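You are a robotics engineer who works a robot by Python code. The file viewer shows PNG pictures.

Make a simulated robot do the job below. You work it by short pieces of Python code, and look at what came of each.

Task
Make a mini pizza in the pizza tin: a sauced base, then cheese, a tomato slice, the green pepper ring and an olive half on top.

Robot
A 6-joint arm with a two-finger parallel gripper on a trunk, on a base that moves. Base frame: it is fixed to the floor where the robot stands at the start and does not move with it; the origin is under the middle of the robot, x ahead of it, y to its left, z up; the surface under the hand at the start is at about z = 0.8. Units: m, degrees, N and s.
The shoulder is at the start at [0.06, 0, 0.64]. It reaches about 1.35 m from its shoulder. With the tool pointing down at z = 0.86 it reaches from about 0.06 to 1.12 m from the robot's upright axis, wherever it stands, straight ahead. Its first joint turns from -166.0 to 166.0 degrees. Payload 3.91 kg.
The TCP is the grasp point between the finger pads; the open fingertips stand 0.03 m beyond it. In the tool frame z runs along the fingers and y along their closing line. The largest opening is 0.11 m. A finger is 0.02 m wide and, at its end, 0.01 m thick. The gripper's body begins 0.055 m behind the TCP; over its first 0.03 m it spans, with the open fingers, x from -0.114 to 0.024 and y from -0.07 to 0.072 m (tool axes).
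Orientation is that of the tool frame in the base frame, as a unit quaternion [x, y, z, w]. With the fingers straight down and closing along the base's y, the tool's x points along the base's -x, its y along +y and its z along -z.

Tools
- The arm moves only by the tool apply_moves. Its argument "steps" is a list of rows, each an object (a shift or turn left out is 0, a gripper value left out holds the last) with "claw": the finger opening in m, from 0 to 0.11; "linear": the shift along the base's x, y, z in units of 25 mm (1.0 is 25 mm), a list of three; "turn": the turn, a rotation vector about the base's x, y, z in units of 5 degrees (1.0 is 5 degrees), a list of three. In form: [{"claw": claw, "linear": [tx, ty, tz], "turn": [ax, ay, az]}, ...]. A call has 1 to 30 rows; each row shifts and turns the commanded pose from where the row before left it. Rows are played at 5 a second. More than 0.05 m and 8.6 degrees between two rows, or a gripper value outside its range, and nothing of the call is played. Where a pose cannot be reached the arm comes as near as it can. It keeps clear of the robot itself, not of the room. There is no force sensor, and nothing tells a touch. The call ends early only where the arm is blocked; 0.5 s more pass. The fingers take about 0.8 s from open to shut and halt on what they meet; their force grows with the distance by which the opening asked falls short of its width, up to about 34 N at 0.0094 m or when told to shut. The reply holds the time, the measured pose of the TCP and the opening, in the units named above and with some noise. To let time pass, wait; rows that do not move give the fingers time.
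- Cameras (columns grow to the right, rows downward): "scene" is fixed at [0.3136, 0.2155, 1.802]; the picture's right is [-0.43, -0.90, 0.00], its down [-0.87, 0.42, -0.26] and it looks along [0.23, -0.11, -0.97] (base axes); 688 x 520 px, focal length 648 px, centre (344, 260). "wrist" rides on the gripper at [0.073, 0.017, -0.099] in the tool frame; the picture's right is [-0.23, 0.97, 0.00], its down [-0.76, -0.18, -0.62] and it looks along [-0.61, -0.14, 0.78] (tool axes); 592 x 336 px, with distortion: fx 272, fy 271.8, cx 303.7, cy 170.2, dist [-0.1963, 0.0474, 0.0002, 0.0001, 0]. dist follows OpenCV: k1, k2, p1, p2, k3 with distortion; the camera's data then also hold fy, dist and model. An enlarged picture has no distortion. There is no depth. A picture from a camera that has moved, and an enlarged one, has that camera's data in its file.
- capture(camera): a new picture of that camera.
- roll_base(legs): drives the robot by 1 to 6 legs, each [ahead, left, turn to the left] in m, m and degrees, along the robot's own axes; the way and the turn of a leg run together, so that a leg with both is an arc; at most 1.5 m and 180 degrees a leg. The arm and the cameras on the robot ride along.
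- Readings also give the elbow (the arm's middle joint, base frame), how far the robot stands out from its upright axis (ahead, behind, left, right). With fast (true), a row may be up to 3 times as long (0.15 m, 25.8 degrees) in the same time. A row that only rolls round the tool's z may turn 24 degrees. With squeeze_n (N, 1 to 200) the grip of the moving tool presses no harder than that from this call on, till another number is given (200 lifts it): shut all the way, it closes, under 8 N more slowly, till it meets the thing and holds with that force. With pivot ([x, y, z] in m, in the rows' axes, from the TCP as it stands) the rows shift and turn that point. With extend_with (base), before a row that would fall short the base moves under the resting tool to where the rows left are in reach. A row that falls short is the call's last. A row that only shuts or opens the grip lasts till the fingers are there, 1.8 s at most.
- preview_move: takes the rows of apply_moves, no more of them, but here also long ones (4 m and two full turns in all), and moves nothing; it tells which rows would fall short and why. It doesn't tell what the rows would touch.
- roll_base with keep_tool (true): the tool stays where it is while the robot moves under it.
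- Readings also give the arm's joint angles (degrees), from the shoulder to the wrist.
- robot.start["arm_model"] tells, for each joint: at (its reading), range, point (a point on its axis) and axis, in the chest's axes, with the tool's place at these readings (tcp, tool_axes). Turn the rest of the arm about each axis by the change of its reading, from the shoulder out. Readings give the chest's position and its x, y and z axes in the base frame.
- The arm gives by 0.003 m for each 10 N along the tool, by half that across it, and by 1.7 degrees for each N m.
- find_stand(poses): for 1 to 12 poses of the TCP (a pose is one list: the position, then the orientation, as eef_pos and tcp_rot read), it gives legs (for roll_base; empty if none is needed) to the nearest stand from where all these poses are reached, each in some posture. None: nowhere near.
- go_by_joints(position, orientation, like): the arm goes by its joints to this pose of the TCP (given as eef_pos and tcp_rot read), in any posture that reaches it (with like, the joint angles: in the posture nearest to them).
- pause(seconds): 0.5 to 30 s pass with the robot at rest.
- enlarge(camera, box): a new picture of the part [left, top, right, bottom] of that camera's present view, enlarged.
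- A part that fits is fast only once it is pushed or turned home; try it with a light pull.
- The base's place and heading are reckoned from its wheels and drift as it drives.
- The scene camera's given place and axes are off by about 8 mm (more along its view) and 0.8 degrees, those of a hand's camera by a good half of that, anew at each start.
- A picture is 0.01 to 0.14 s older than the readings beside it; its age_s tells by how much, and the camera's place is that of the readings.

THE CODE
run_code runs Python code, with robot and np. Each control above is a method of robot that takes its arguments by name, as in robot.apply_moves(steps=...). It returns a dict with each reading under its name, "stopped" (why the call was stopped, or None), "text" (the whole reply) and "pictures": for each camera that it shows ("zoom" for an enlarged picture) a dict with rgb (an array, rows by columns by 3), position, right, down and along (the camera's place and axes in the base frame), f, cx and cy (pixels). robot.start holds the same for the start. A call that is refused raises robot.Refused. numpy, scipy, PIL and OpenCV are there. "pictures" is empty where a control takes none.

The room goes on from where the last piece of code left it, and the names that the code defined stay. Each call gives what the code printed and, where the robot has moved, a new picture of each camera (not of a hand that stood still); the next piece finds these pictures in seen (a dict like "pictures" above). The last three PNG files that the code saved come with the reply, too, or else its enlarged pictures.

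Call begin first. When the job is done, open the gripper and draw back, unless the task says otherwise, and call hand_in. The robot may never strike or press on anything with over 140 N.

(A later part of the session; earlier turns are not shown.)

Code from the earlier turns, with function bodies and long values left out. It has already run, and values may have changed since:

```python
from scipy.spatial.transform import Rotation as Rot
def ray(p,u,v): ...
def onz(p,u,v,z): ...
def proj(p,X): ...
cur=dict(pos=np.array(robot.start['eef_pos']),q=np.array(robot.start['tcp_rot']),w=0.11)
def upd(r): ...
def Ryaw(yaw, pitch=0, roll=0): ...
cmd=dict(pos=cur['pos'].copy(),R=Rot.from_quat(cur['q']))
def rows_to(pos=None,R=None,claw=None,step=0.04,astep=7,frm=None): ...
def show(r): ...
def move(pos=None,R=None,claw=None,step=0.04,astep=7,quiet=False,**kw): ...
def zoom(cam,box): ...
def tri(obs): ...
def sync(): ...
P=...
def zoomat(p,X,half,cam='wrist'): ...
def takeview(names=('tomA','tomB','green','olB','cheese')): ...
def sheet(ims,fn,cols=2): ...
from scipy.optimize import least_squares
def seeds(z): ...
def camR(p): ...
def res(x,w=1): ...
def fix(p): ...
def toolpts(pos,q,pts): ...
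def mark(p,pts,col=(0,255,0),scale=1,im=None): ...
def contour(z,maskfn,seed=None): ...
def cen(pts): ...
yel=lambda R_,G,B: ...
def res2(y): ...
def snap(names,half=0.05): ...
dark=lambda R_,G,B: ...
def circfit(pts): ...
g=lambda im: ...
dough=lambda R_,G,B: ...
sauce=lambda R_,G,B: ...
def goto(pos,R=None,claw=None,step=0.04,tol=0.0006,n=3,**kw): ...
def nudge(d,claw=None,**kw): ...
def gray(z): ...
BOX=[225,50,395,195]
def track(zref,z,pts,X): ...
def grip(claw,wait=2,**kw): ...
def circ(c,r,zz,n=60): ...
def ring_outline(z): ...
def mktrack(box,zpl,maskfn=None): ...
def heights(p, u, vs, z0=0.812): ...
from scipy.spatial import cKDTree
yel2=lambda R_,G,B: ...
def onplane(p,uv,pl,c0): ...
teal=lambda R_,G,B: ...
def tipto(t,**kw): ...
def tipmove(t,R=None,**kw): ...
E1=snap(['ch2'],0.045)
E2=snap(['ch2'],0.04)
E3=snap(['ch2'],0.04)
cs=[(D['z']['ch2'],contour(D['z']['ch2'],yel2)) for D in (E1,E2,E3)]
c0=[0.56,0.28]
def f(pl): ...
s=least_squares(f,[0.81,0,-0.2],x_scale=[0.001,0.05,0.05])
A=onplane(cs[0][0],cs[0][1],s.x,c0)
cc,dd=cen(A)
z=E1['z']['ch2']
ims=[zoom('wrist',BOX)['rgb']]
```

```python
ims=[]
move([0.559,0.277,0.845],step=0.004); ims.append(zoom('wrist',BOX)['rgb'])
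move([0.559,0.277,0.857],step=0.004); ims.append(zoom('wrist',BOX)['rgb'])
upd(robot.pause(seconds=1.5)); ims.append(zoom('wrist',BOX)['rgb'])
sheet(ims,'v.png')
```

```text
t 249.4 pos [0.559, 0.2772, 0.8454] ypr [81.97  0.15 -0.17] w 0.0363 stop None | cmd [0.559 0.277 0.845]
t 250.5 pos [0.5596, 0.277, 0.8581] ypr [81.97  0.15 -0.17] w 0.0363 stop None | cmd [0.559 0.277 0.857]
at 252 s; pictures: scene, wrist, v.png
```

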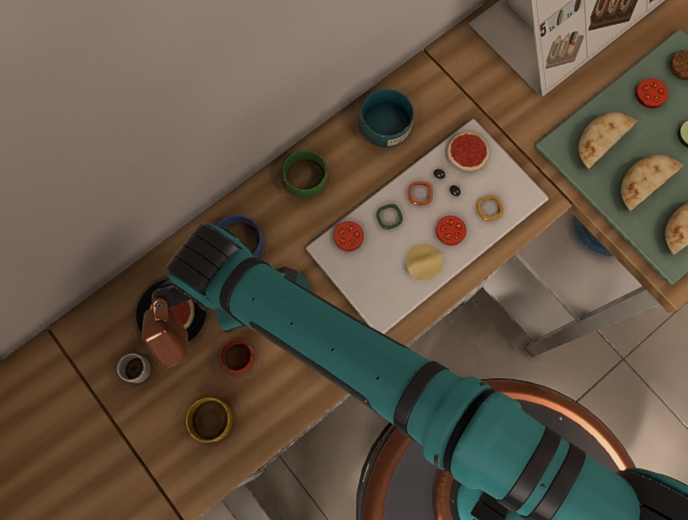

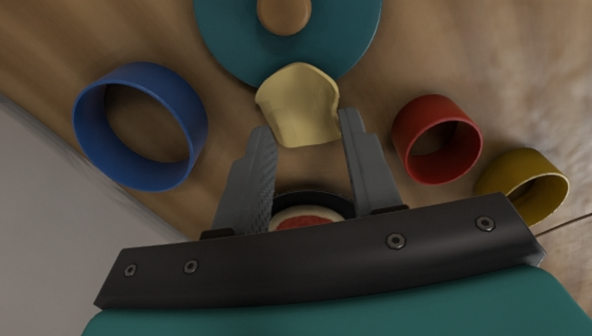

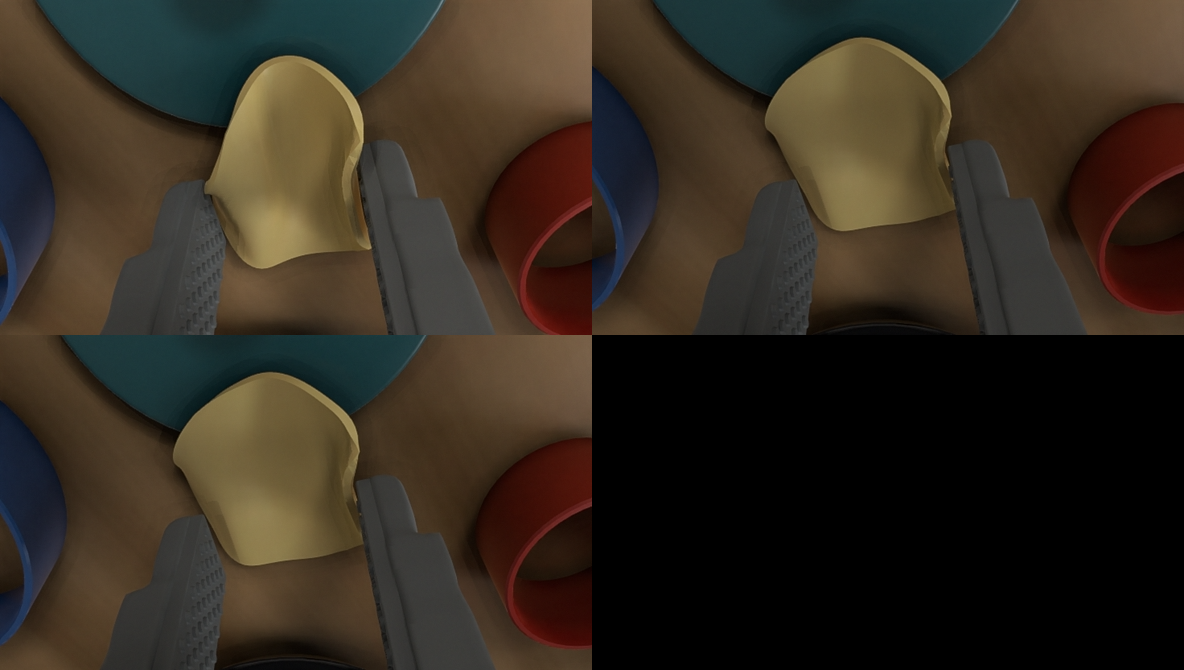

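```python
move([0.562,0.275,0.89],Ryaw(82),step=0.012,claw=0.11)
E1=snap(['ch2'],0.04)
move([0.46,0.27,0.90],Ryaw(0,-25),astep=6)
E2=snap(['ch2'],0.035)
move([0.545,0.19,0.90],Ryaw(82,-25),astep=6)
E3=snap(['ch2'],0.035)
move([0.55,0.25,0.92],Ryaw(82,0),astep=6)
move([0.555,0.29,0.90],Ryaw(82,25),astep=6)
E4=snap(['ch2'],0.04)
sheet([E1['z']['ch2']['rgb'],E2['z']['ch2']['rgb'],E3['z']['ch2']['rgb'],E4['z']['ch2']['rgb']],'v.png')
```

```text
t 253.1 pos [0.5617, 0.2752, 0.8905] ypr [81.97  0.15 -0.17] w 0.1097 stop None | cmd [0.562 0.275 0.89 ]
t 257.5 pos [0.4611, 0.271, 0.9006] ypr [  0.08 -25.07  -0.37] w 0.1097 stop None | cmd [0.46 0.27 0.9 ]
t 261.4 pos [0.5462, 0.1922, 0.9021] ypr [ 82.38 -25.09  -0.46] w 0.1097 stop None | cmd [0.545 0.19  0.9  ]
t 263.4 pos [0.5509, 0.2516, 0.9197] ypr [82.13  0.16 -0.01] w 0.1097 stop None | cmd [0.55 0.25 0.92]
t 264.9 pos [0.5544, 0.2917, 0.9024] ypr [82.14 25.02 -0.25] w 0.1097 stop None | cmd [0.555 0.29  0.9  ]
at 265 s; pictures: scene, wrist, v.png
```

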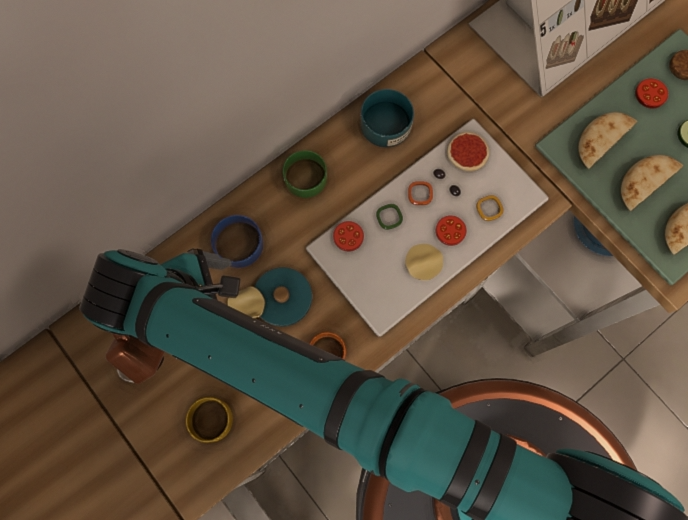

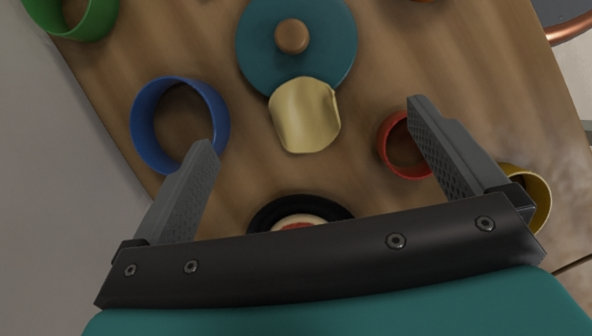

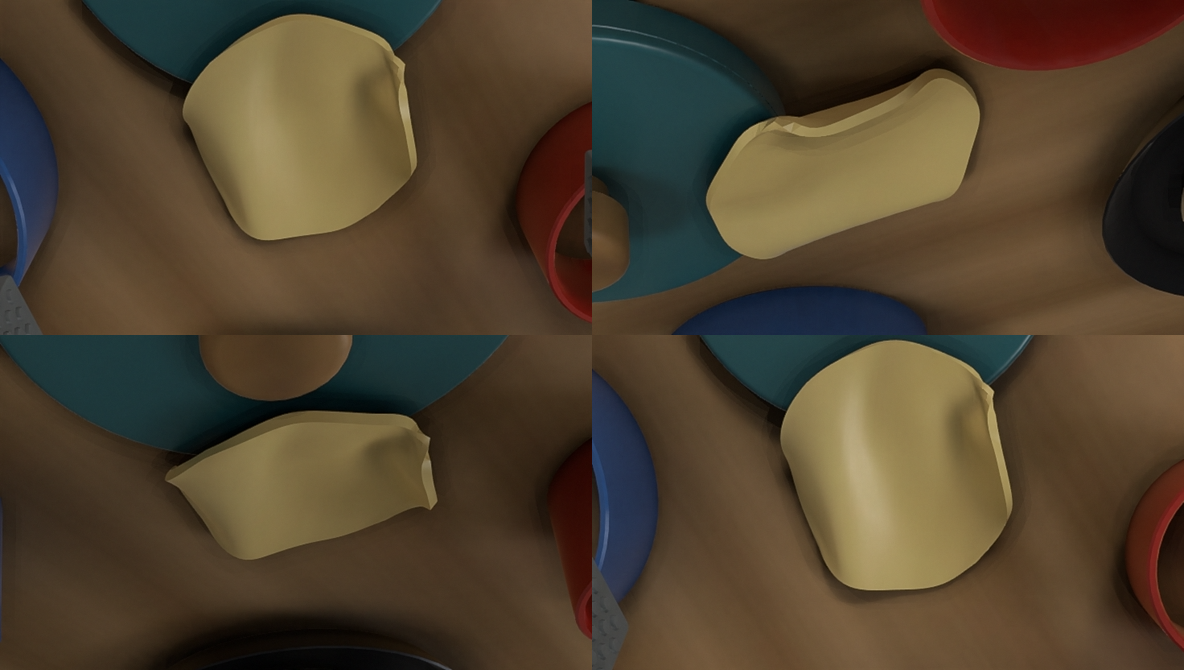

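```python
z1,z2,z3,z4=[E['z']['ch2'] for E in (E1,E2,E3,E4)]
print('kink',tri([(z1,403,63),(z3,430,102),(z4,401,57)]), tri([(z1,403,63),(z3,430,102),(z4,401,57),(z2,193,122)]))
print('lip end',tri([(z1,416,168),(z3,436,171),(z4,420,165)]))
print('left corner',tri([(z1,183,115),(z3,166,145),(z4,189,105)]))
# lip line: intersect E2 edge pixels with the surface through E4's lip outline
def edge3d(za,pa,zb,pb):
    out=[]
    pb=np.array(pb,float); dense=np.concatenate([np.linspace(pb[i],pb[i+1],30) for i in range(len(pb)-1)])
    for u,v in pa:
        best=min((tri([(za,u,v),(zb,*q)]) for q in dense),key=lambda t:t[1][0]); out.append(best)
    return out
for X,e in edge3d(z2,[(205,137),(230,137),(260,127),(290,113),(315,100),(330,85),(350,76)],z4,[(390,50),(396,70),(398,90),(406,125),(415,160),(414,180),(400,205)]): print(X,e)
```

```text
kink (array([0.5303, 0.2615, 0.8145]), [0.0012, 0.0005, 0.0009]) (array([0.5304, 0.2621, 0.8141]), [0.0017, 0.0004, 0.0002, 0.0012])
lip end (array([0.534 , 0.2871, 0.8119]), [0.0006, 0.0004, 0.0004])
left corner (array([0.5824, 0.2551, 0.8113]), [0.0007, 0.0003, 0.0005])
[0.5326 0.2651 0.8169] [0.0, 0.0]
[0.5335 0.2698 0.8174] [0.0001, 0.0001]
[0.534  0.2759 0.816 ] [0.0, 0.0]
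[0.5344 0.282  0.8138] [0.0, 0.0]
[0.5351 0.2872 0.8113] [0.0, 0.0]
[0.5363 0.2906 0.8075] [0.0, 0.0]
[0.5403 0.2949 0.803 ] [0.0, 0.0]
at 265 s; pictures: none, as the robot has not moved
```

```python
RC=Ryaw(84,14); tz=RC.apply([0,0,1]); tip=np.array([0.5362,0.2752,0.8095])
tipmove(tip-0.05*tz,RC,claw=0.018,step=0.012,astep=4)
grip(0.018,1)
tipmove(tip-0.015*tz,step=0.01)
ims=[zoom('wrist',[235,70,375,170])['rgb']]
tipmove(tip-0.003*tz,step=0.004)
z=fix(zoom('wrist',[235,70,375,170])); ims.append(mark(z,[[0.5326,0.2651,0.8169],[0.534,0.2759,0.816],[0.5351,0.2872,0.8113]]))
sheet(ims,'v.png')
```

```text
t 266.5 pos [0.5393, 0.296, 0.8875] ypr [84.07 13.97 -0.4 ] w 0.0944 stop None | cmd [0.5382 0.2944 0.8871]
t 267.8 pos [0.5391, 0.2959, 0.8875] ypr [84.08 14.21 -0.33] w 0.0734 stop None | cmd [0.5382 0.2944 0.8871]
t 269.5 pos [0.5382, 0.2873, 0.8534] ypr [84.28 13.83 -0.04] w 0.0494 stop None | cmd [0.5373 0.286  0.8532]
t 271.5 pos [0.5377, 0.283, 0.8428] ypr [84.15 14.    0.26] w 0.0192 stop None | cmd [0.537  0.2831 0.8415]
at 271 s; pictures: scene, wrist, v.png
```

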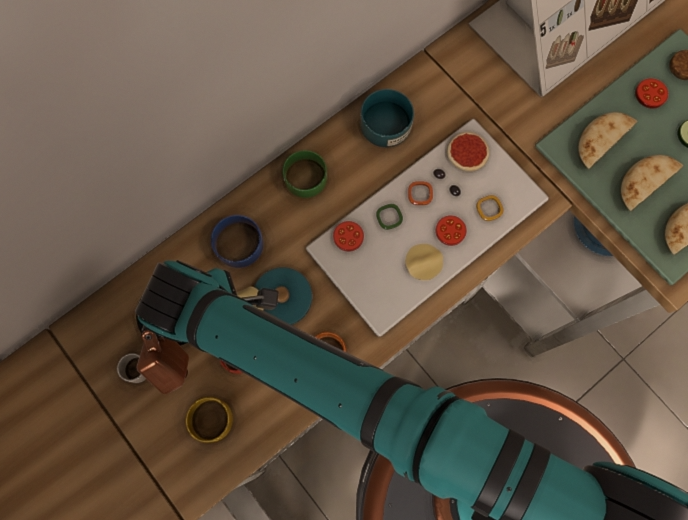

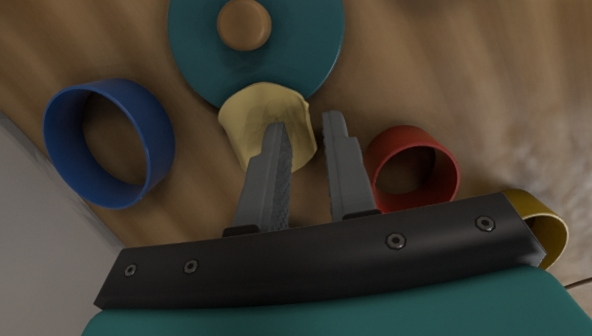

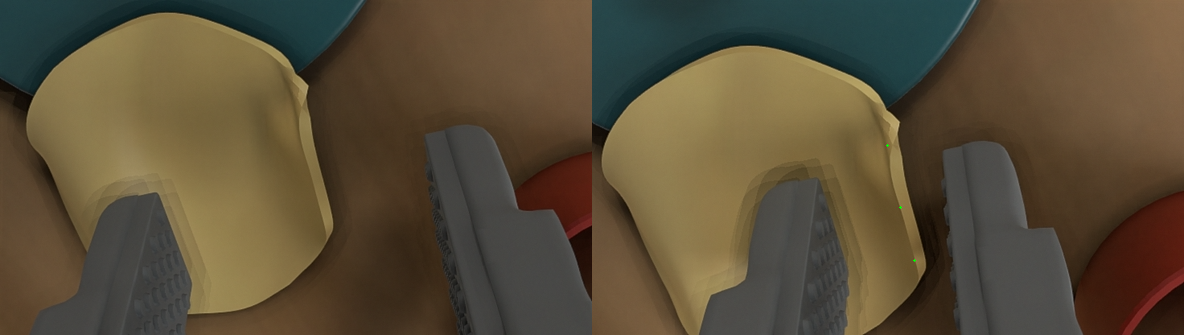

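```python
B2X=[215,60,385,180]
tip=np.array([0.5342,0.2752,0.8085])
tipmove(tip,step=0.003)
ims=[zoom('wrist',B2X)['rgb']]
for w in (0.010,0.005,0.0008):
    grip(w,3); ims.append(zoom('wrist',B2X)['rgb'])
sheet(ims,'v.png')
```

```text
t 272.5 pos [0.5347, 0.2831, 0.8379] ypr [84.12 13.91  0.02] w 0.0193 stop None | cmd [0.535  0.2824 0.8376]
t 273.9 pos [0.5346, 0.2834, 0.8383] ypr [84.13 13.99  0.1 ] w 0.0104 stop None | cmd [0.535  0.2824 0.8376]
t 275.1 pos [0.535, 0.2833, 0.838] ypr [84.32 14.    0.28] w 0.0049 stop None | cmd [0.535  0.2824 0.8376]
t 276.3 pos [0.5346, 0.2832, 0.8384] ypr [84.11 14.31 -0.09] w 0.0019 stop None | cmd [0.535  0.2824 0.8376]
at 276 s; pictures: scene, wrist, v.png
```

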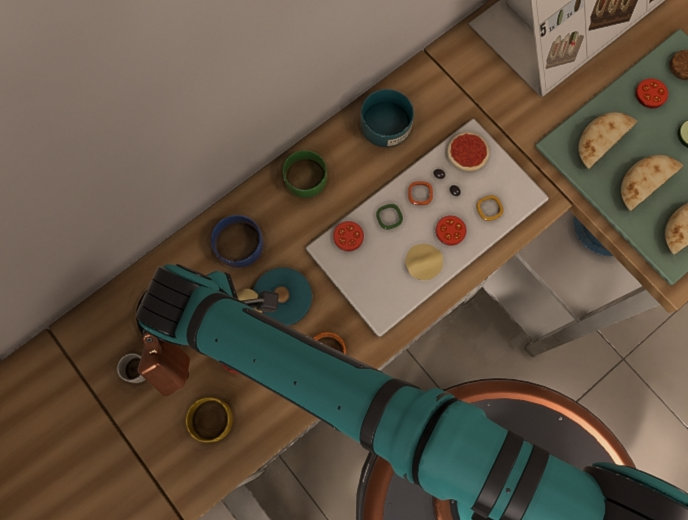

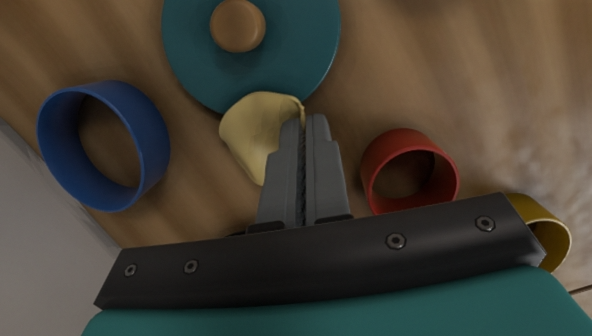

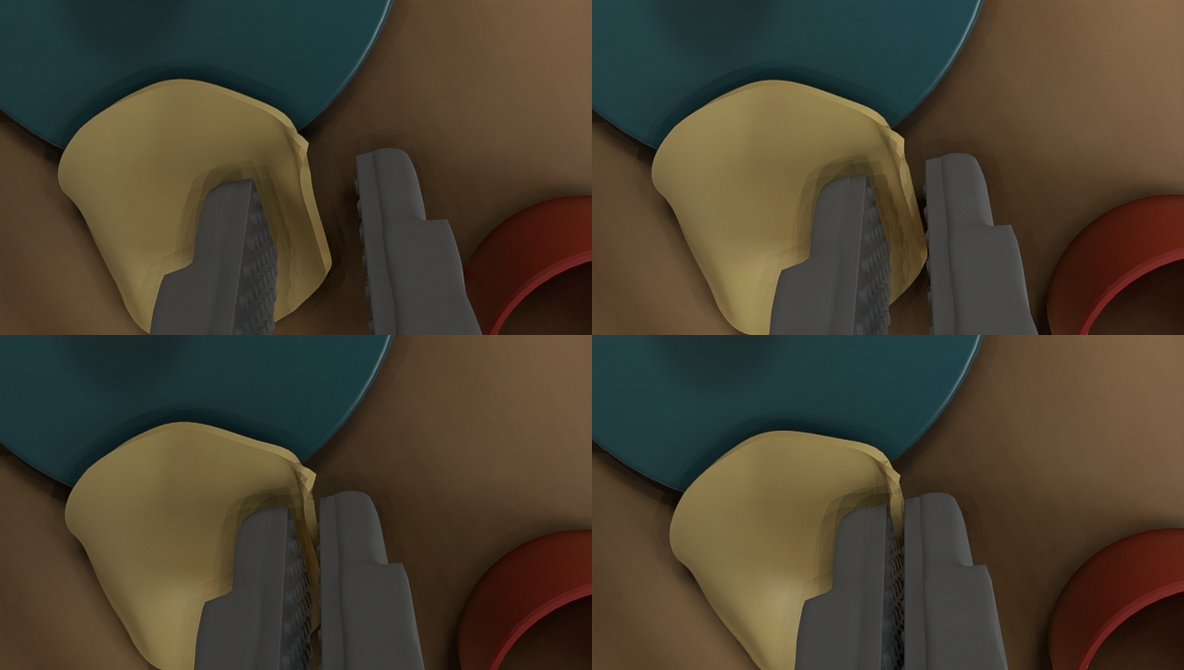

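```python
tipmove(tip+[0,0,0.015],step=0.004); ims=[zoom('wrist',B2X)['rgb']]
tipmove(tip+[0.004,0.004,0.04],Ryaw(84,0),step=0.005,astep=3); ims.append(zoom('wrist',B2X)['rgb'])
upd(robot.pause(seconds=1.5)); ims.append(zoom('wrist',B2X)['rgb'])
sheet(ims,'v.png')
```

```text
t 277.5 pos [0.5359, 0.2842, 0.8538] ypr [84.18 14.23 -0.15] w 0.0019 stop None | cmd [0.535  0.2824 0.8526]
t 279.2 pos [0.5383, 0.2802, 0.8796] ypr [84.   -0.09 -0.24] w 0.0019 stop None | cmd [0.5382 0.2792 0.8785]
at 281 s; pictures: scene, wrist, v.png
```

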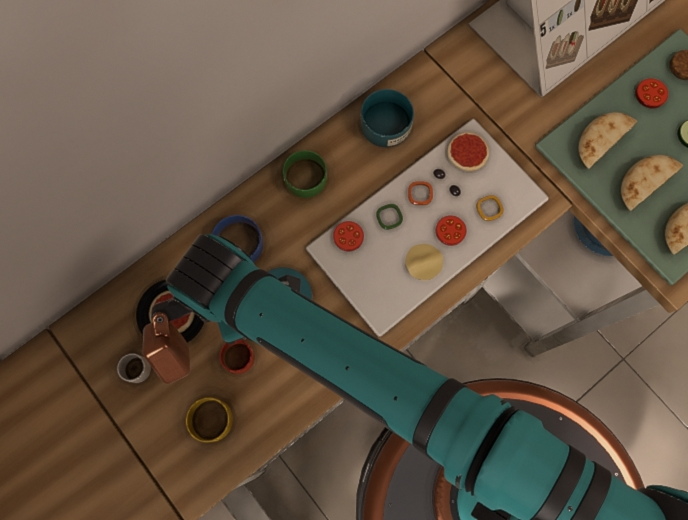

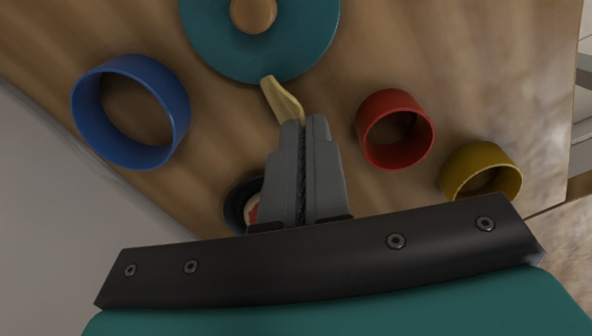

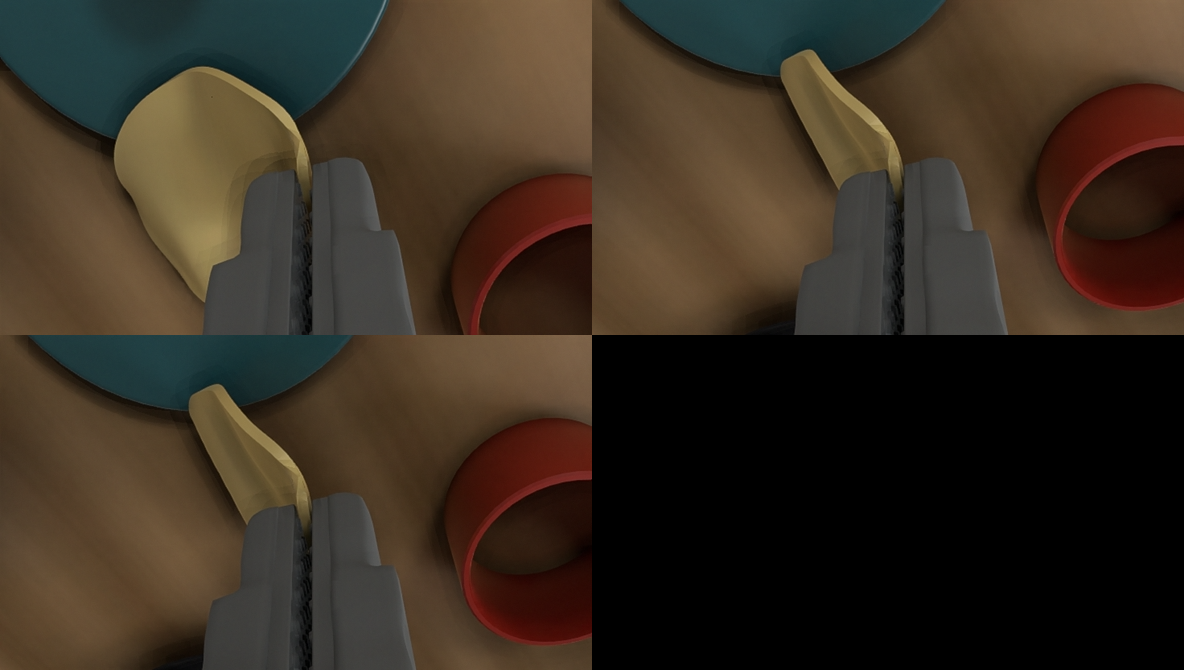

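```python
print(Ryaw(103,0,30).apply([0,0,1]),Ryaw(103,0,-30).apply([0,0,1]))
U=np.array([np.cos(np.radians(13)),np.sin(np.radians(13)),0]); C=np.array([0.5997,0.384,0])
sg=1 if Ryaw(103,0,30).apply([0,0,1])@U>0 else -1
tipmove([0.540,0.283,0.878],step=0.008)
tipmove(C-0.005*U+[0,0,0.875],Ryaw(103,0,30*sg),step=0.012,astep=3)
upd(robot.pause(seconds=0.5))
H1=fix(zoom('wrist',[170,20,400,190])); print(cur['r']['text'])
H2=zoom('scene',[120,265,240,355])
sheet([H1['rgb'],H2['rgb']],'v.png')
```

```text
[-0.4872 -0.1125 -0.866 ] [ 0.4872  0.1125 -0.866 ]
t 282.0 pos [0.5405, 0.283, 0.9088] ypr [84.09 -0.09 -0.24] w 0.0019 stop None | cmd [0.54  0.283 0.908]
t 285.3 pos [0.5827, 0.3794, 0.9024] ypr [103.16   0.21 -30.36] w 0.0019 stop None | cmd [0.5802 0.3795 0.901 ]
clock: 286.1
eef_pos: [0.5826, 0.38, 0.9017]
tcp_rot: [0.757, -0.599, 0.165, -0.204]
width: 0.0019
joint angles: [-40.4, -2.3, 0.0, 113.3, -20.0, 43.2, -51.3]
elbow: [0.08, 0.0132, 1.2333]
robot x, y, heading: [-0.002, 0.0021, 0.1]
stands out: [0.609, 0.305, 0.491, 0.305]
chest position: [0.0626, 0.0013, 0.6384]
chest axes: [[1.0, 0.0, -0.0024], [0.0, 1.0, -0.0012], [0.0024, 0.0012, 1.0]]
at 286 s; pictures: scene, wrist, v.png
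```

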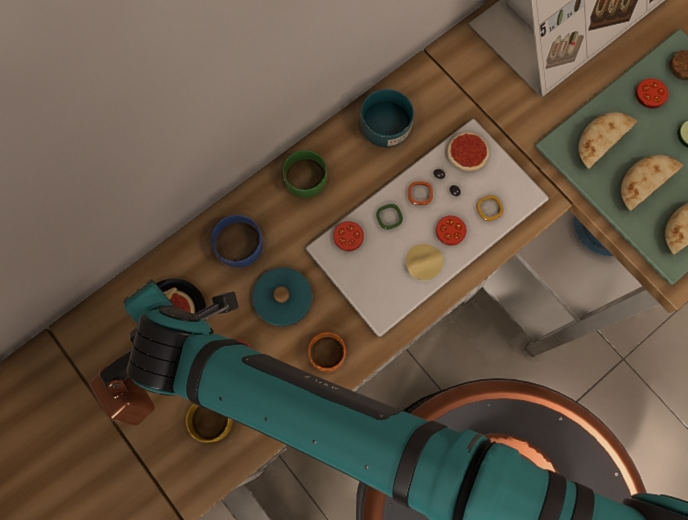

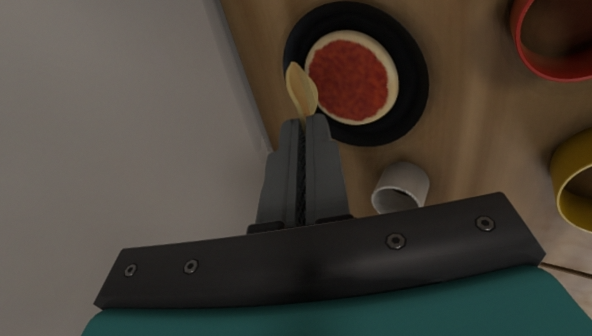

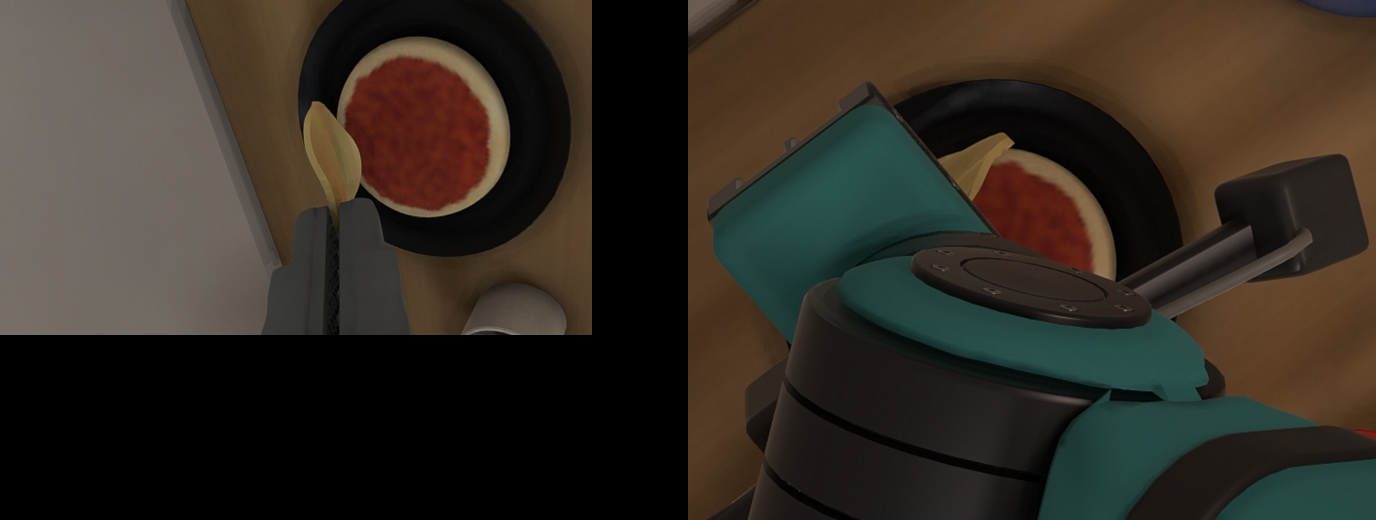

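```python
Rt=Rot.from_quat(cur['q']); tipnow=cur['pos']+Rt.apply([0,0,0.03]); nx=Rt.apply([1,0,0])
for xo in (-0.01,0,0.01):
  for uv in [(361,165),(357,150),(358,185)]:
    o,d=ray(H1,*uv); X=o+d*((tipnow+nx*xo-o)@nx)/(d@nx); print(xo,uv,X,'u',round((X-tipnow)@U,4),'dz',round(X[2]-tipnow[2],4))
o,d=ray(H1,316,103); X=o+d*((tipnow+nx*0.03-o)@nx)/(d@nx); print('side',X,(X-tipnow)@U,X[2]-tipnow[2])
print(tipnow)
```

```text
-0.01 (361, 165) [0.6213 0.3989 0.8127] u 0.0268 dz -0.0631
-0.01 (357, 150) [0.6312 0.4011 0.7979] u 0.037 dz -0.0779
-0.01 (358, 185) [0.6135 0.3971 0.83  ] u 0.0188 dz -0.0458
0 (361, 165) [0.6109 0.3862 0.8327] u 0.0137 dz -0.0431
0 (357, 150) [0.6196 0.3882 0.8197] u 0.0227 dz -0.0561
0 (358, 185) [0.604  0.3847 0.8479] u 0.0067 dz -0.0279
0.01 (361, 165) [0.6004 0.3736 0.8527] u 0.0007 dz -0.0231
0.01 (357, 150) [0.6079 0.3753 0.8415] u 0.0084 dz -0.0343
0.01 (358, 185) [0.5945 0.3723 0.8658] u -0.0054 dz -0.01
side [0.6178 0.3572 0.8509] 0.013945890651784002 -0.024899781002499788
[0.5974 0.3833 0.8758]
at 286 s; pictures: none, as the robot has not moved
```

```python
off=np.array([-0.002,-0.0003,-0.0008])   # reading minus command, undone
def dr(u,h,R=None,step=0.004): return tipmove(C+u*U+[0,0,0.8125+h]+off,R,step=step,astep=2)
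ims=[]; B3X=[200,20,420,180]
dr(0.016,0.06,step=0.008)
dr(0.016,0.048); ims.append(zoom('wrist',B3X)['rgb'])
dr(0.002,0.040); ims.append(zoom('wrist',B3X)['rgb'])
dr(-0.008,0.030); ims.append(zoom('wrist',B3X)['rgb'])
dr(-0.014,0.020); ims.append(zoom('wrist',B3X)['rgb'])
sheet(ims,'v.png')
```

```text
t 287.3 pos [0.5991, 0.3848, 0.8987] ypr [103.21   0.31 -30.41] w 0.0019 stop None | cmd [0.5987 0.3839 0.8977]
t 288.6 pos [0.5998, 0.3848, 0.8863] ypr [103.21   0.31 -30.41] w 0.0019 stop None | cmd [0.5987 0.3839 0.8857]
t 290.0 pos [0.5854, 0.3818, 0.8786] ypr [103.21   0.31 -30.41] w 0.0019 stop None | cmd [0.585  0.3808 0.8777]
t 291.1 pos [0.577, 0.3798, 0.8678] ypr [103.21   0.31 -30.41] w 0.0019 stop None | cmd [0.5753 0.3785 0.8677]
t 292.0 pos [0.5709, 0.3787, 0.8578] ypr [103.21   0.31 -30.41] w 0.0019 stop None | cmd [0.5694 0.3772 0.8577]
at 292 s; pictures: scene, wrist, v.png
```

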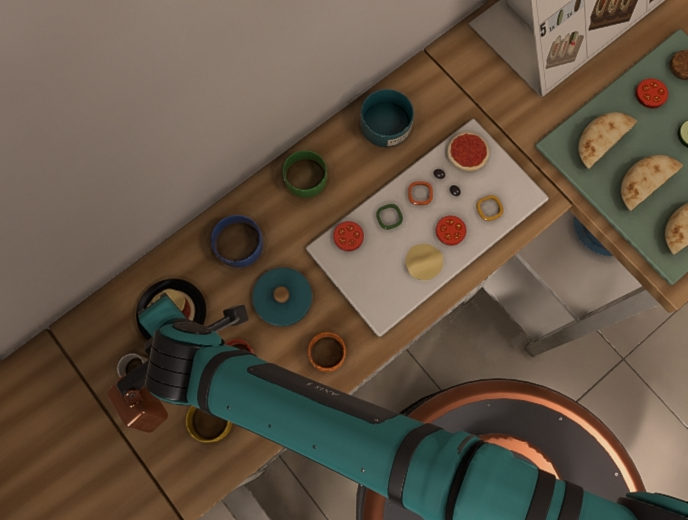

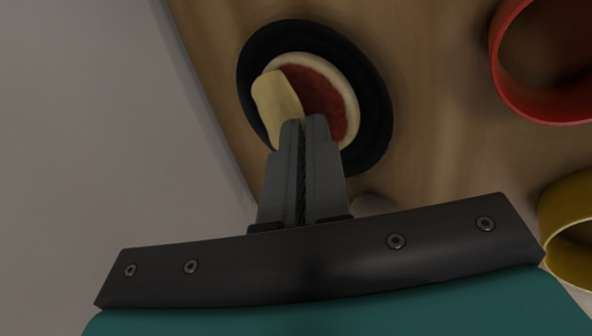

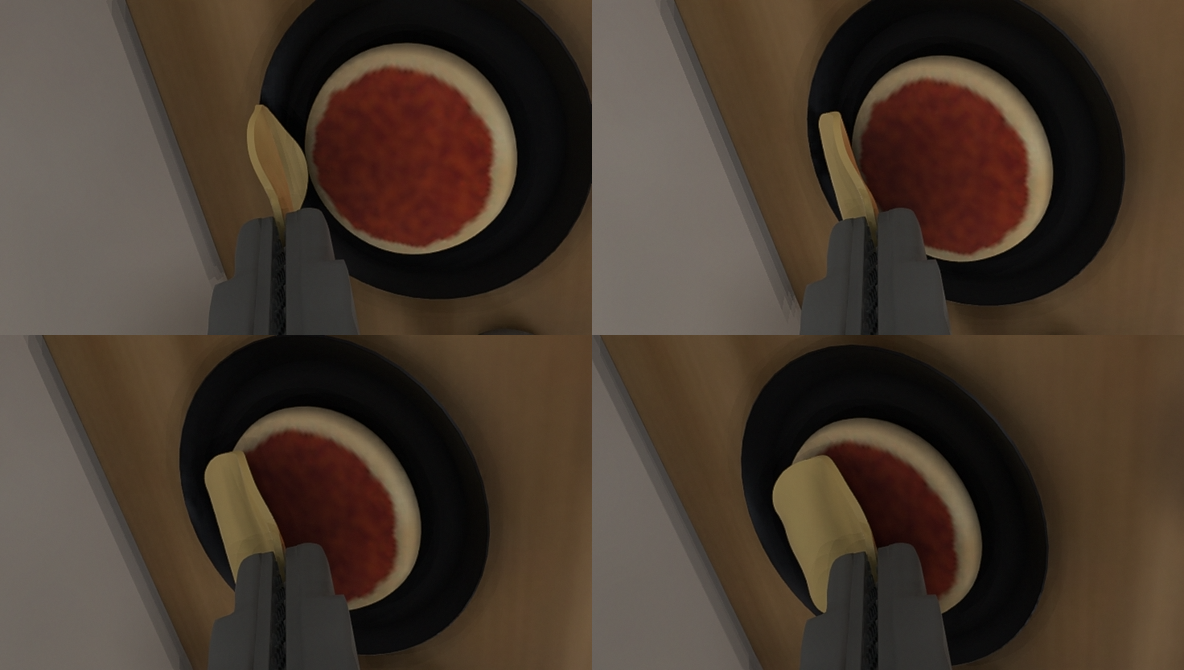

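```python
ims=[]; B3X=[200,30,420,200]
dr(-0.021,0.012,Ryaw(103,0,20*sg)); ims.append(zoom('wrist',B3X)['rgb'])
dr(-0.025,0.007,Ryaw(103,0,12*sg),step=0.002); z=fix(zoom('wrist',B3X)); ims.append(mark(z,circ(C,0.031,0.8148)))
sheet(ims,'v.png')
```

```text
t 293.5 pos [0.5691, 0.3774, 0.8528] ypr [103.26   0.1  -19.92] w 0.0019 stop None | cmd [0.5672 0.3767 0.8519]
t 294.6 pos [0.5688, 0.3788, 0.8487] ypr [103.32  -0.06 -12.1 ] w 0.0019 stop None | cmd [0.5673 0.3767 0.848 ]
at 295 s; pictures: scene, wrist, v.png
```

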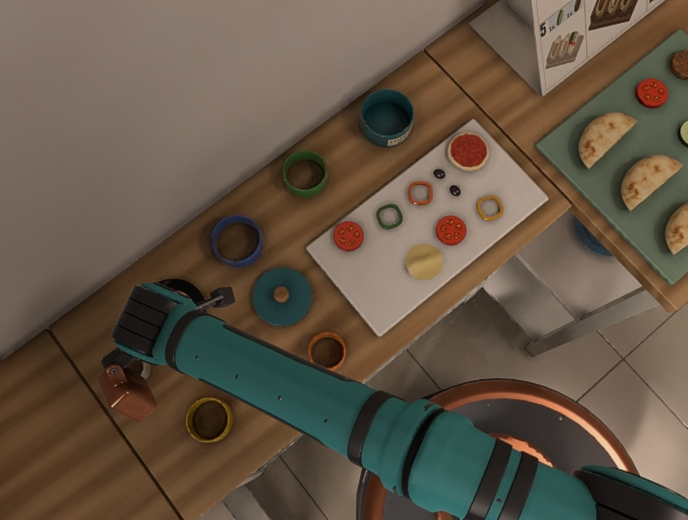

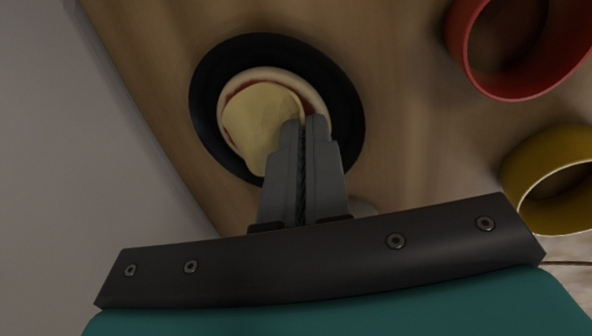

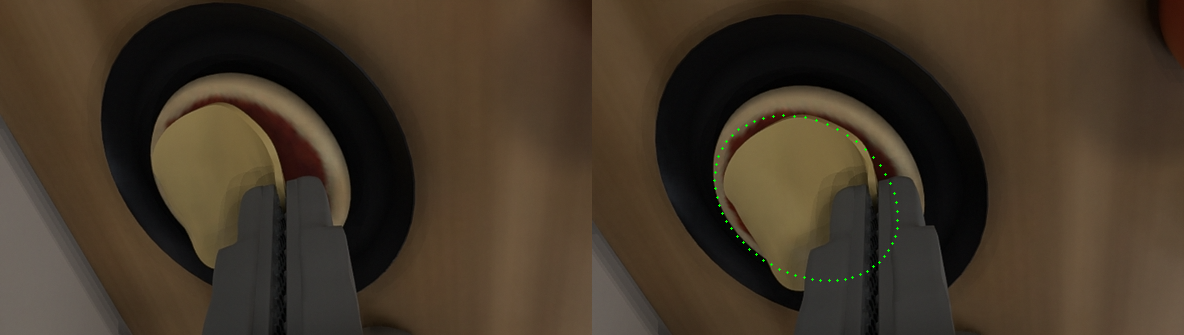

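```python
move(cmd['pos']+[0.0003,-0.0015,0])
grip(0.011,2)
ims=[zoom('wrist',B3X)['rgb']]
move(cmd['pos']+[-0.004,-0.001,0.02],step=0.005)
ims.append(zoom('wrist',B3X)['rgb'])
move([0.59,0.385,0.905],Ryaw(103),step=0.012,claw=0.11)
P['tin']=[0.5997,0.384,0.813]
Q1=snap(['tin'],0.045)
move([0.575,0.29,0.90],Ryaw(90,-25),astep=5)
Q2=snap(['tin'],0.04)
sheet(ims+[Q1['z']['tin']['rgb'],Q2['z']['tin']['rgb'][::-1,::-1]],'v.png')
```

```text
t 295.5 pos [0.5698, 0.377, 0.8485] ypr [103.32  -0.06 -12.1 ] w 0.0019 stop None | cmd [0.5676 0.3752 0.848 ]
t 296.5 pos [0.5705, 0.3757, 0.8501] ypr [103.32  -0.08 -11.94] w 0.0111 stop None | cmd [0.5676 0.3752 0.848 ]
t 298.5 pos [0.5659, 0.3743, 0.8684] ypr [103.32  -0.06 -12.1 ] w 0.0111 stop None | cmd [0.5636 0.3742 0.868 ]
t 299.8 pos [0.5928, 0.3873, 0.9054] ypr [103.49   0.09  -0.07] w 0.1102 stop None | cmd [0.59  0.385 0.905]
t 302.1 pos [0.579, 0.291, 0.9003] ypr [ 90.41 -25.08  -0.34] w 0.1102 stop None | cmd [0.575 0.29  0.9  ]
at 303 s; pictures: scene, wrist, v.png
```

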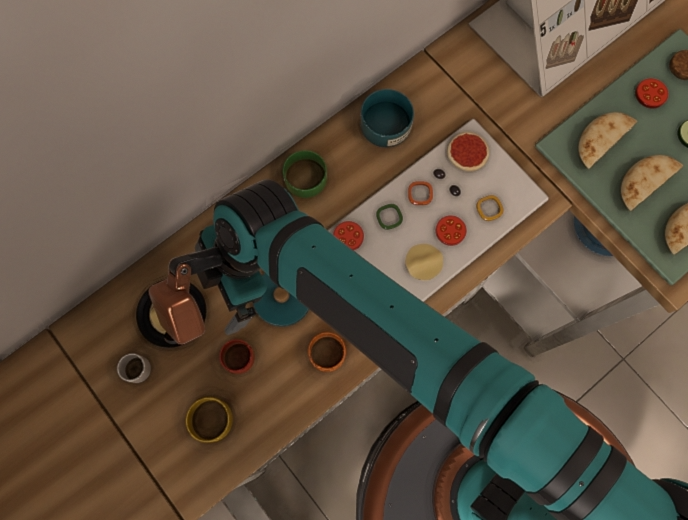

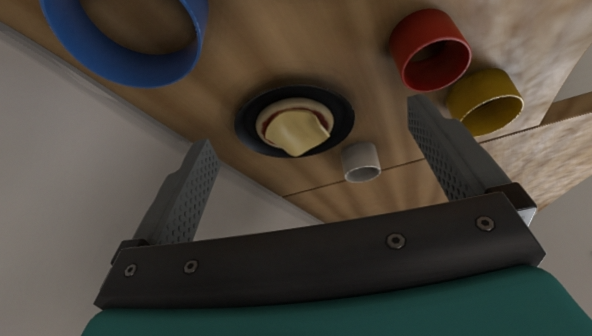

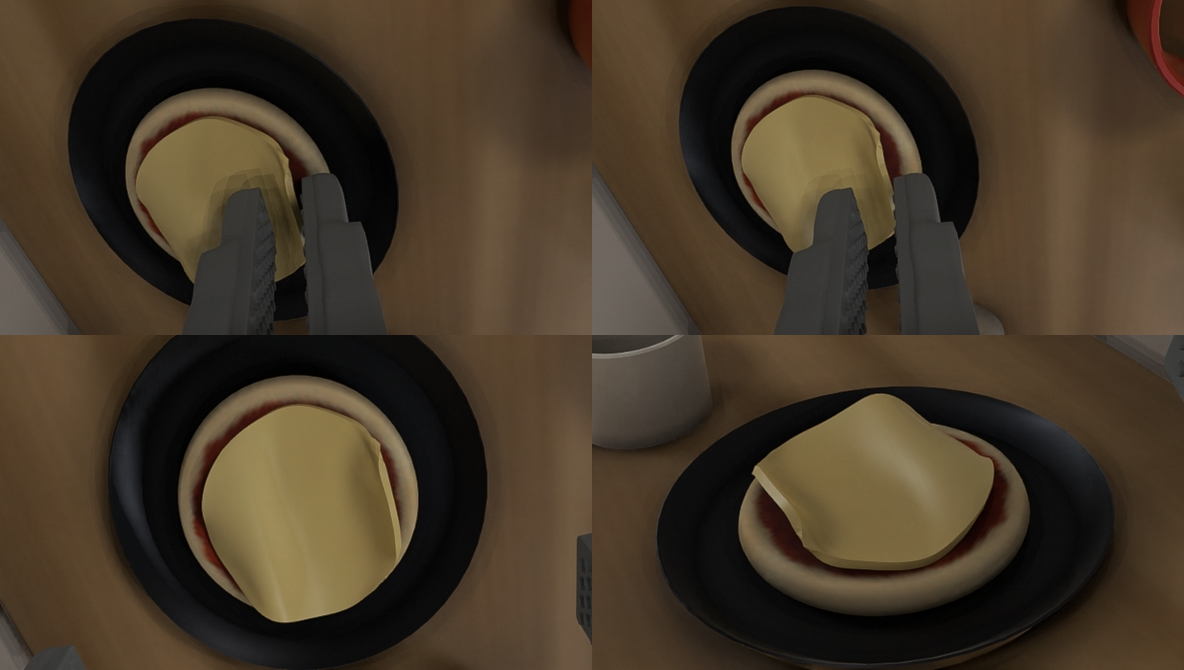

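```python
z1,z2=Q1['z']['tin'],Q2['z']['tin']
fl=lambda u,v:(591-u,334-v)
print('ridge',tri([(z1,283,286),(z2,*fl(288,59))]))
print('lipend',tri([(z1,400,210),(z2,*fl(161,135))]))
print('kink',tri([(z1,380,110),(z2,*fl(210,205))]))
print('left',tri([(z1,203,172),(z2,*fl(401,125))]))
print('base',circfit(np.array([onz(z1,u,v,0.808) for u,v in [(179,160),(200,88),(250,49),(300,41),(360,58),(405,105),(418,160),(200,230)]])))
cmd['pos']=cmd['pos']+np.array([0.003,0.0013,0.0004])
move([0.60,0.39,0.89],Ryaw(103),claw=0.001,astep=5,squeeze_n=10)
grip(0.001,2)
```

```text
ridge (array([0.6054, 0.4131, 0.8244]), [0.0011, 0.0011])
lipend (array([0.5695, 0.3883, 0.8239]), [0.0005, 0.0005])
kink (array([0.577 , 0.3614, 0.8214]), [0.0006, 0.0006])
left (array([0.6265, 0.3791, 0.8206]), [0.0001, 0.0001])
base (array([0.6   , 0.3839]), np.float64(0.073), np.float64(0.00026))
t 304.4 pos [0.6007, 0.3883, 0.8922] ypr [103.4   0.    0. ] w 0.0857 stop None | cmd [0.6  0.39 0.89]
t 306.5 pos [0.5993, 0.3892, 0.892] ypr [103.4    0.09  -0.07] w 0.0562 stop None | cmd [0.6  0.39 0.89]
at 307 s; pictures: scene, wrist
```

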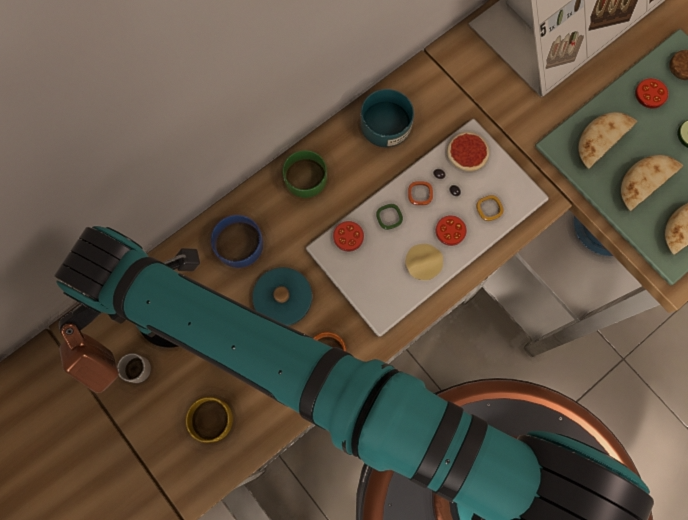

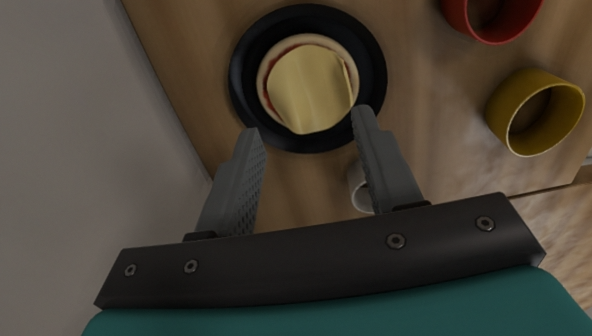

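```python
grip(0.002,2,squeeze_n=200)
if cur['w']>0.005: grip(0.002,5)
assert cur['w']<0.005
ims=[]
move([0.604,0.402,0.857],step=0.01); ims.append(zoom('wrist',B3X)['rgb'])
for zz in (0.851,0.848,0.8455):
    move([0.604,0.402,zz],step=0.002); ims.append(zoom('wrist',B3X)['rgb'])
sheet(ims,'v.png')
```

```text
t 309.8 pos [0.6003, 0.3887, 0.8921] ypr [103.33   0.14   0.18] w 0.0001 stop None | cmd [0.6  0.39 0.89]
t 311.0 pos [0.6036, 0.4013, 0.8586] ypr [103.33   0.21   0.27] w 0.0001 stop None | cmd [0.604 0.402 0.857]
t 312.3 pos [0.6031, 0.4005, 0.8509] ypr [103.33   0.14   0.18] w 0.0001 stop None | cmd [0.604 0.402 0.851]
t 313.1 pos [0.6039, 0.4008, 0.8488] ypr [103.33   0.14   0.18] w 0.0001 stop None | cmd [0.604 0.402 0.848]
t 313.8 pos [0.6034, 0.4012, 0.8458] ypr [103.33   0.14   0.18] w 0.0001 stop None | cmd [0.604  0.402  0.8455]
at 314 s; pictures: scene, wrist, v.png
```

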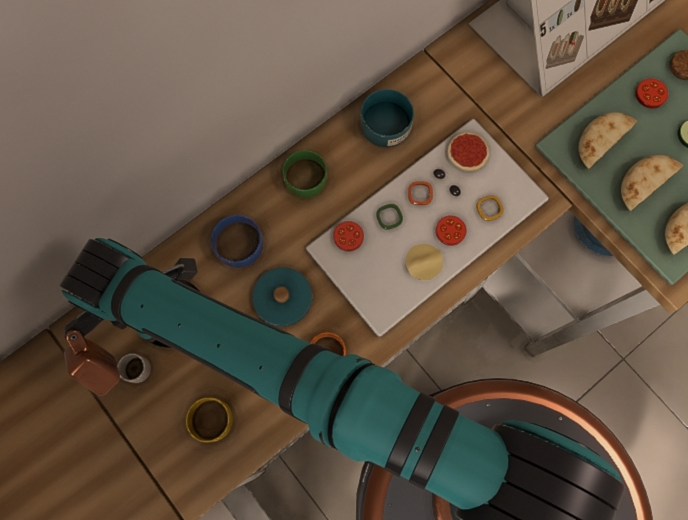

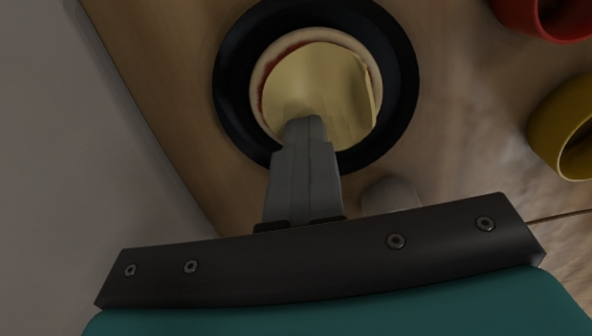

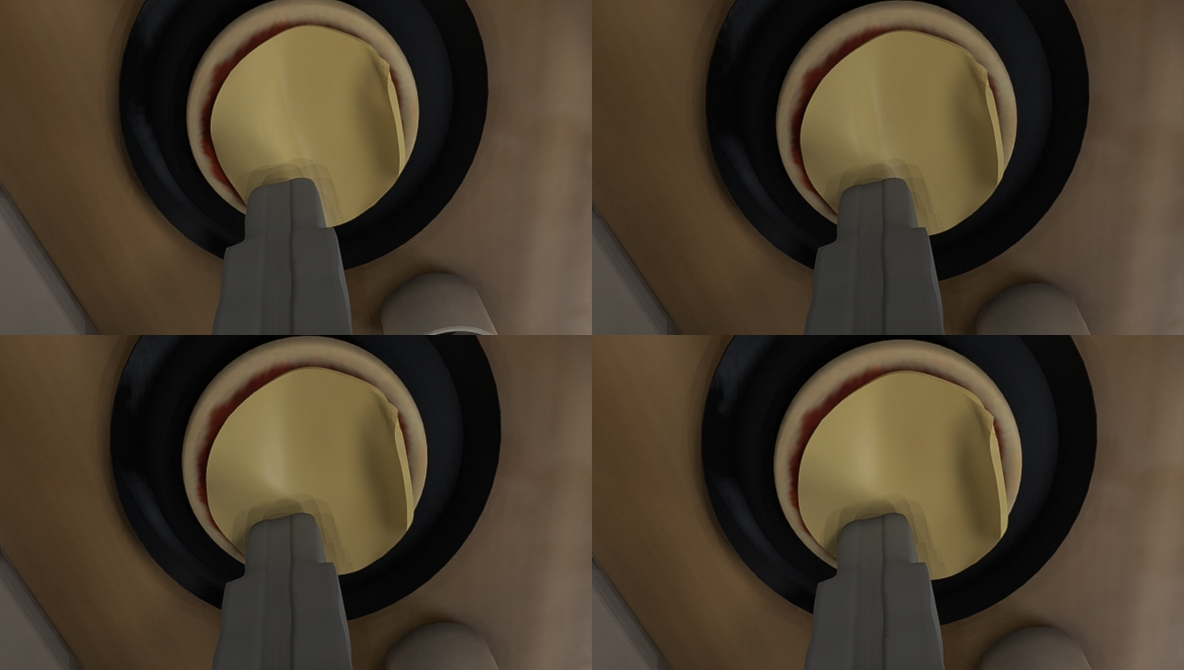

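```python
move([0.604,0.402,0.8435],step=0.001)
upd(robot.pause(seconds=5)); print(cur['pos'])
move([0.604,0.402,0.865],step=0.005)
def looktin(tag='tin'):
    move([0.592,0.386,0.905],Ryaw(103),step=0.02,claw=0.11)
    A_=snap([tag],0.045)
    move([0.578,0.29,0.90],Ryaw(90,-25),astep=5)
    B_=snap([tag],0.04)
    return A_['z'][tag],B_['z'][tag]
z1,z2=looktin()
sheet([z1['rgb'],z2['rgb'][::-1,::-1]],'v.png')
```

```text
t 314.5 pos [0.6032, 0.4015, 0.8455] ypr [103.33   0.07   0.09] w 0.0001 stop None | cmd [0.604  0.402  0.8435]
[0.6031 0.4007 0.8459]
t 320.9 pos [0.6035, 0.4014, 0.8646] ypr [103.33   0.14   0.18] w 0.0001 stop None | cmd [0.604 0.402 0.865]
t 321.9 pos [0.5923, 0.3858, 0.906] ypr [103.32   0.04  -0.32] w 0.1099 stop None | cmd [0.592 0.386 0.905]
t 324.1 pos [0.577, 0.2902, 0.9006] ypr [ 90.32 -24.91  -0.32] w 0.1099 stop None | cmd [0.578 0.29  0.9  ]
at 325 s; pictures: scene, wrist, v.png
```

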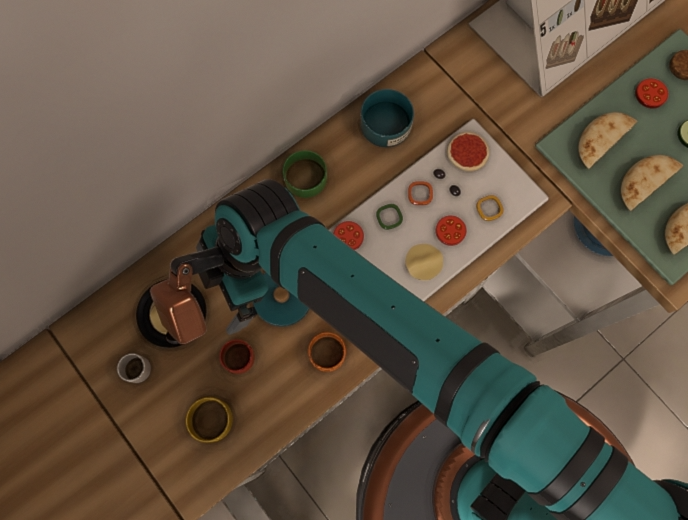

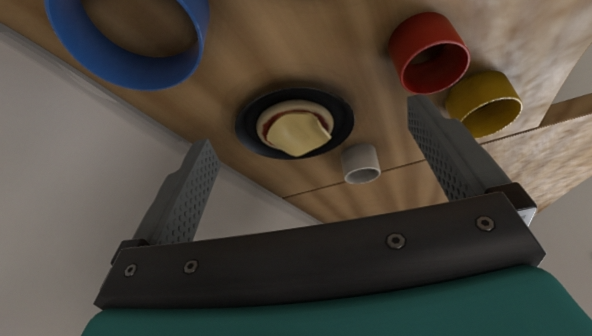

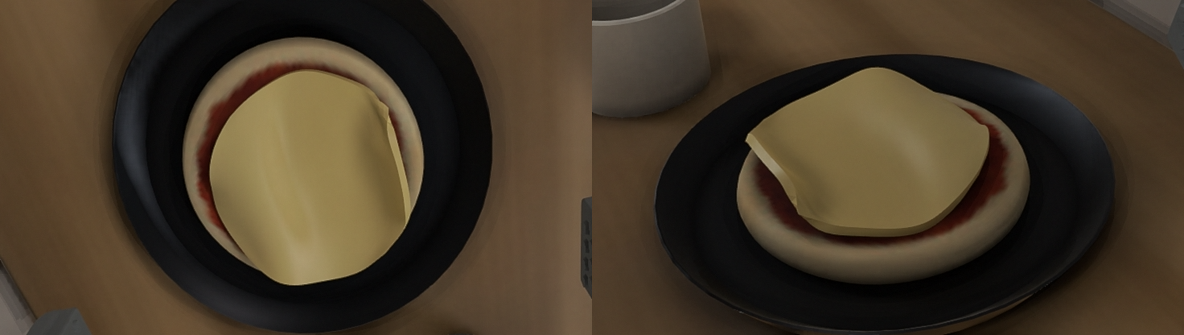

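```python
move([0.5985,0.3815,0.89],Ryaw(104),claw=0.034,astep=5); grip(0.034,2)
move([0.5985,0.3815,0.857],step=0.01); print(cur['w'])
ims=[zoom('wrist',B3X)['rgb']]
for zz,w in ((0.8535,0.0375),(0.850,0.0415),(0.847,0.0455)):
    move([0.5985,0.3815,zz],claw=w,step=0.002); ims.append(zoom('wrist',B3X)['rgb'])
sheet(ims,'v.png')
```

```text
t 326.3 pos [0.5981, 0.3808, 0.8898] ypr [104.38   0.27  -0.21] w 0.034 stop None | cmd [0.5985 0.3815 0.89  ]
t 327.0 pos [0.5986, 0.382, 0.8894] ypr [104.38   0.18  -0.14] w 0.034 stop None | cmd [0.5985 0.3815 0.89  ]
t 328.2 pos [0.598, 0.3821, 0.8564] ypr [104.38   0.18  -0.14] w 0.034 stop None | cmd [0.5985 0.3815 0.857 ]
0.034
t 329.0 pos [0.5979, 0.3816, 0.8539] ypr [104.38   0.25  -0.05] w 0.0375 stop None | cmd [0.5985 0.3815 0.8535]
t 329.8 pos [0.598, 0.3804, 0.8493] ypr [104.29   0.02  -0.16] w 0.0417 stop None | cmd [0.5985 0.3815 0.85  ]
t 330.6 pos [0.5969, 0.3813, 0.8458] ypr [104.29   0.09  -0.07] w 0.0455 stop None | cmd [0.5985 0.3815 0.847 ]
at 331 s; pictures: scene, wrist, v.png
```

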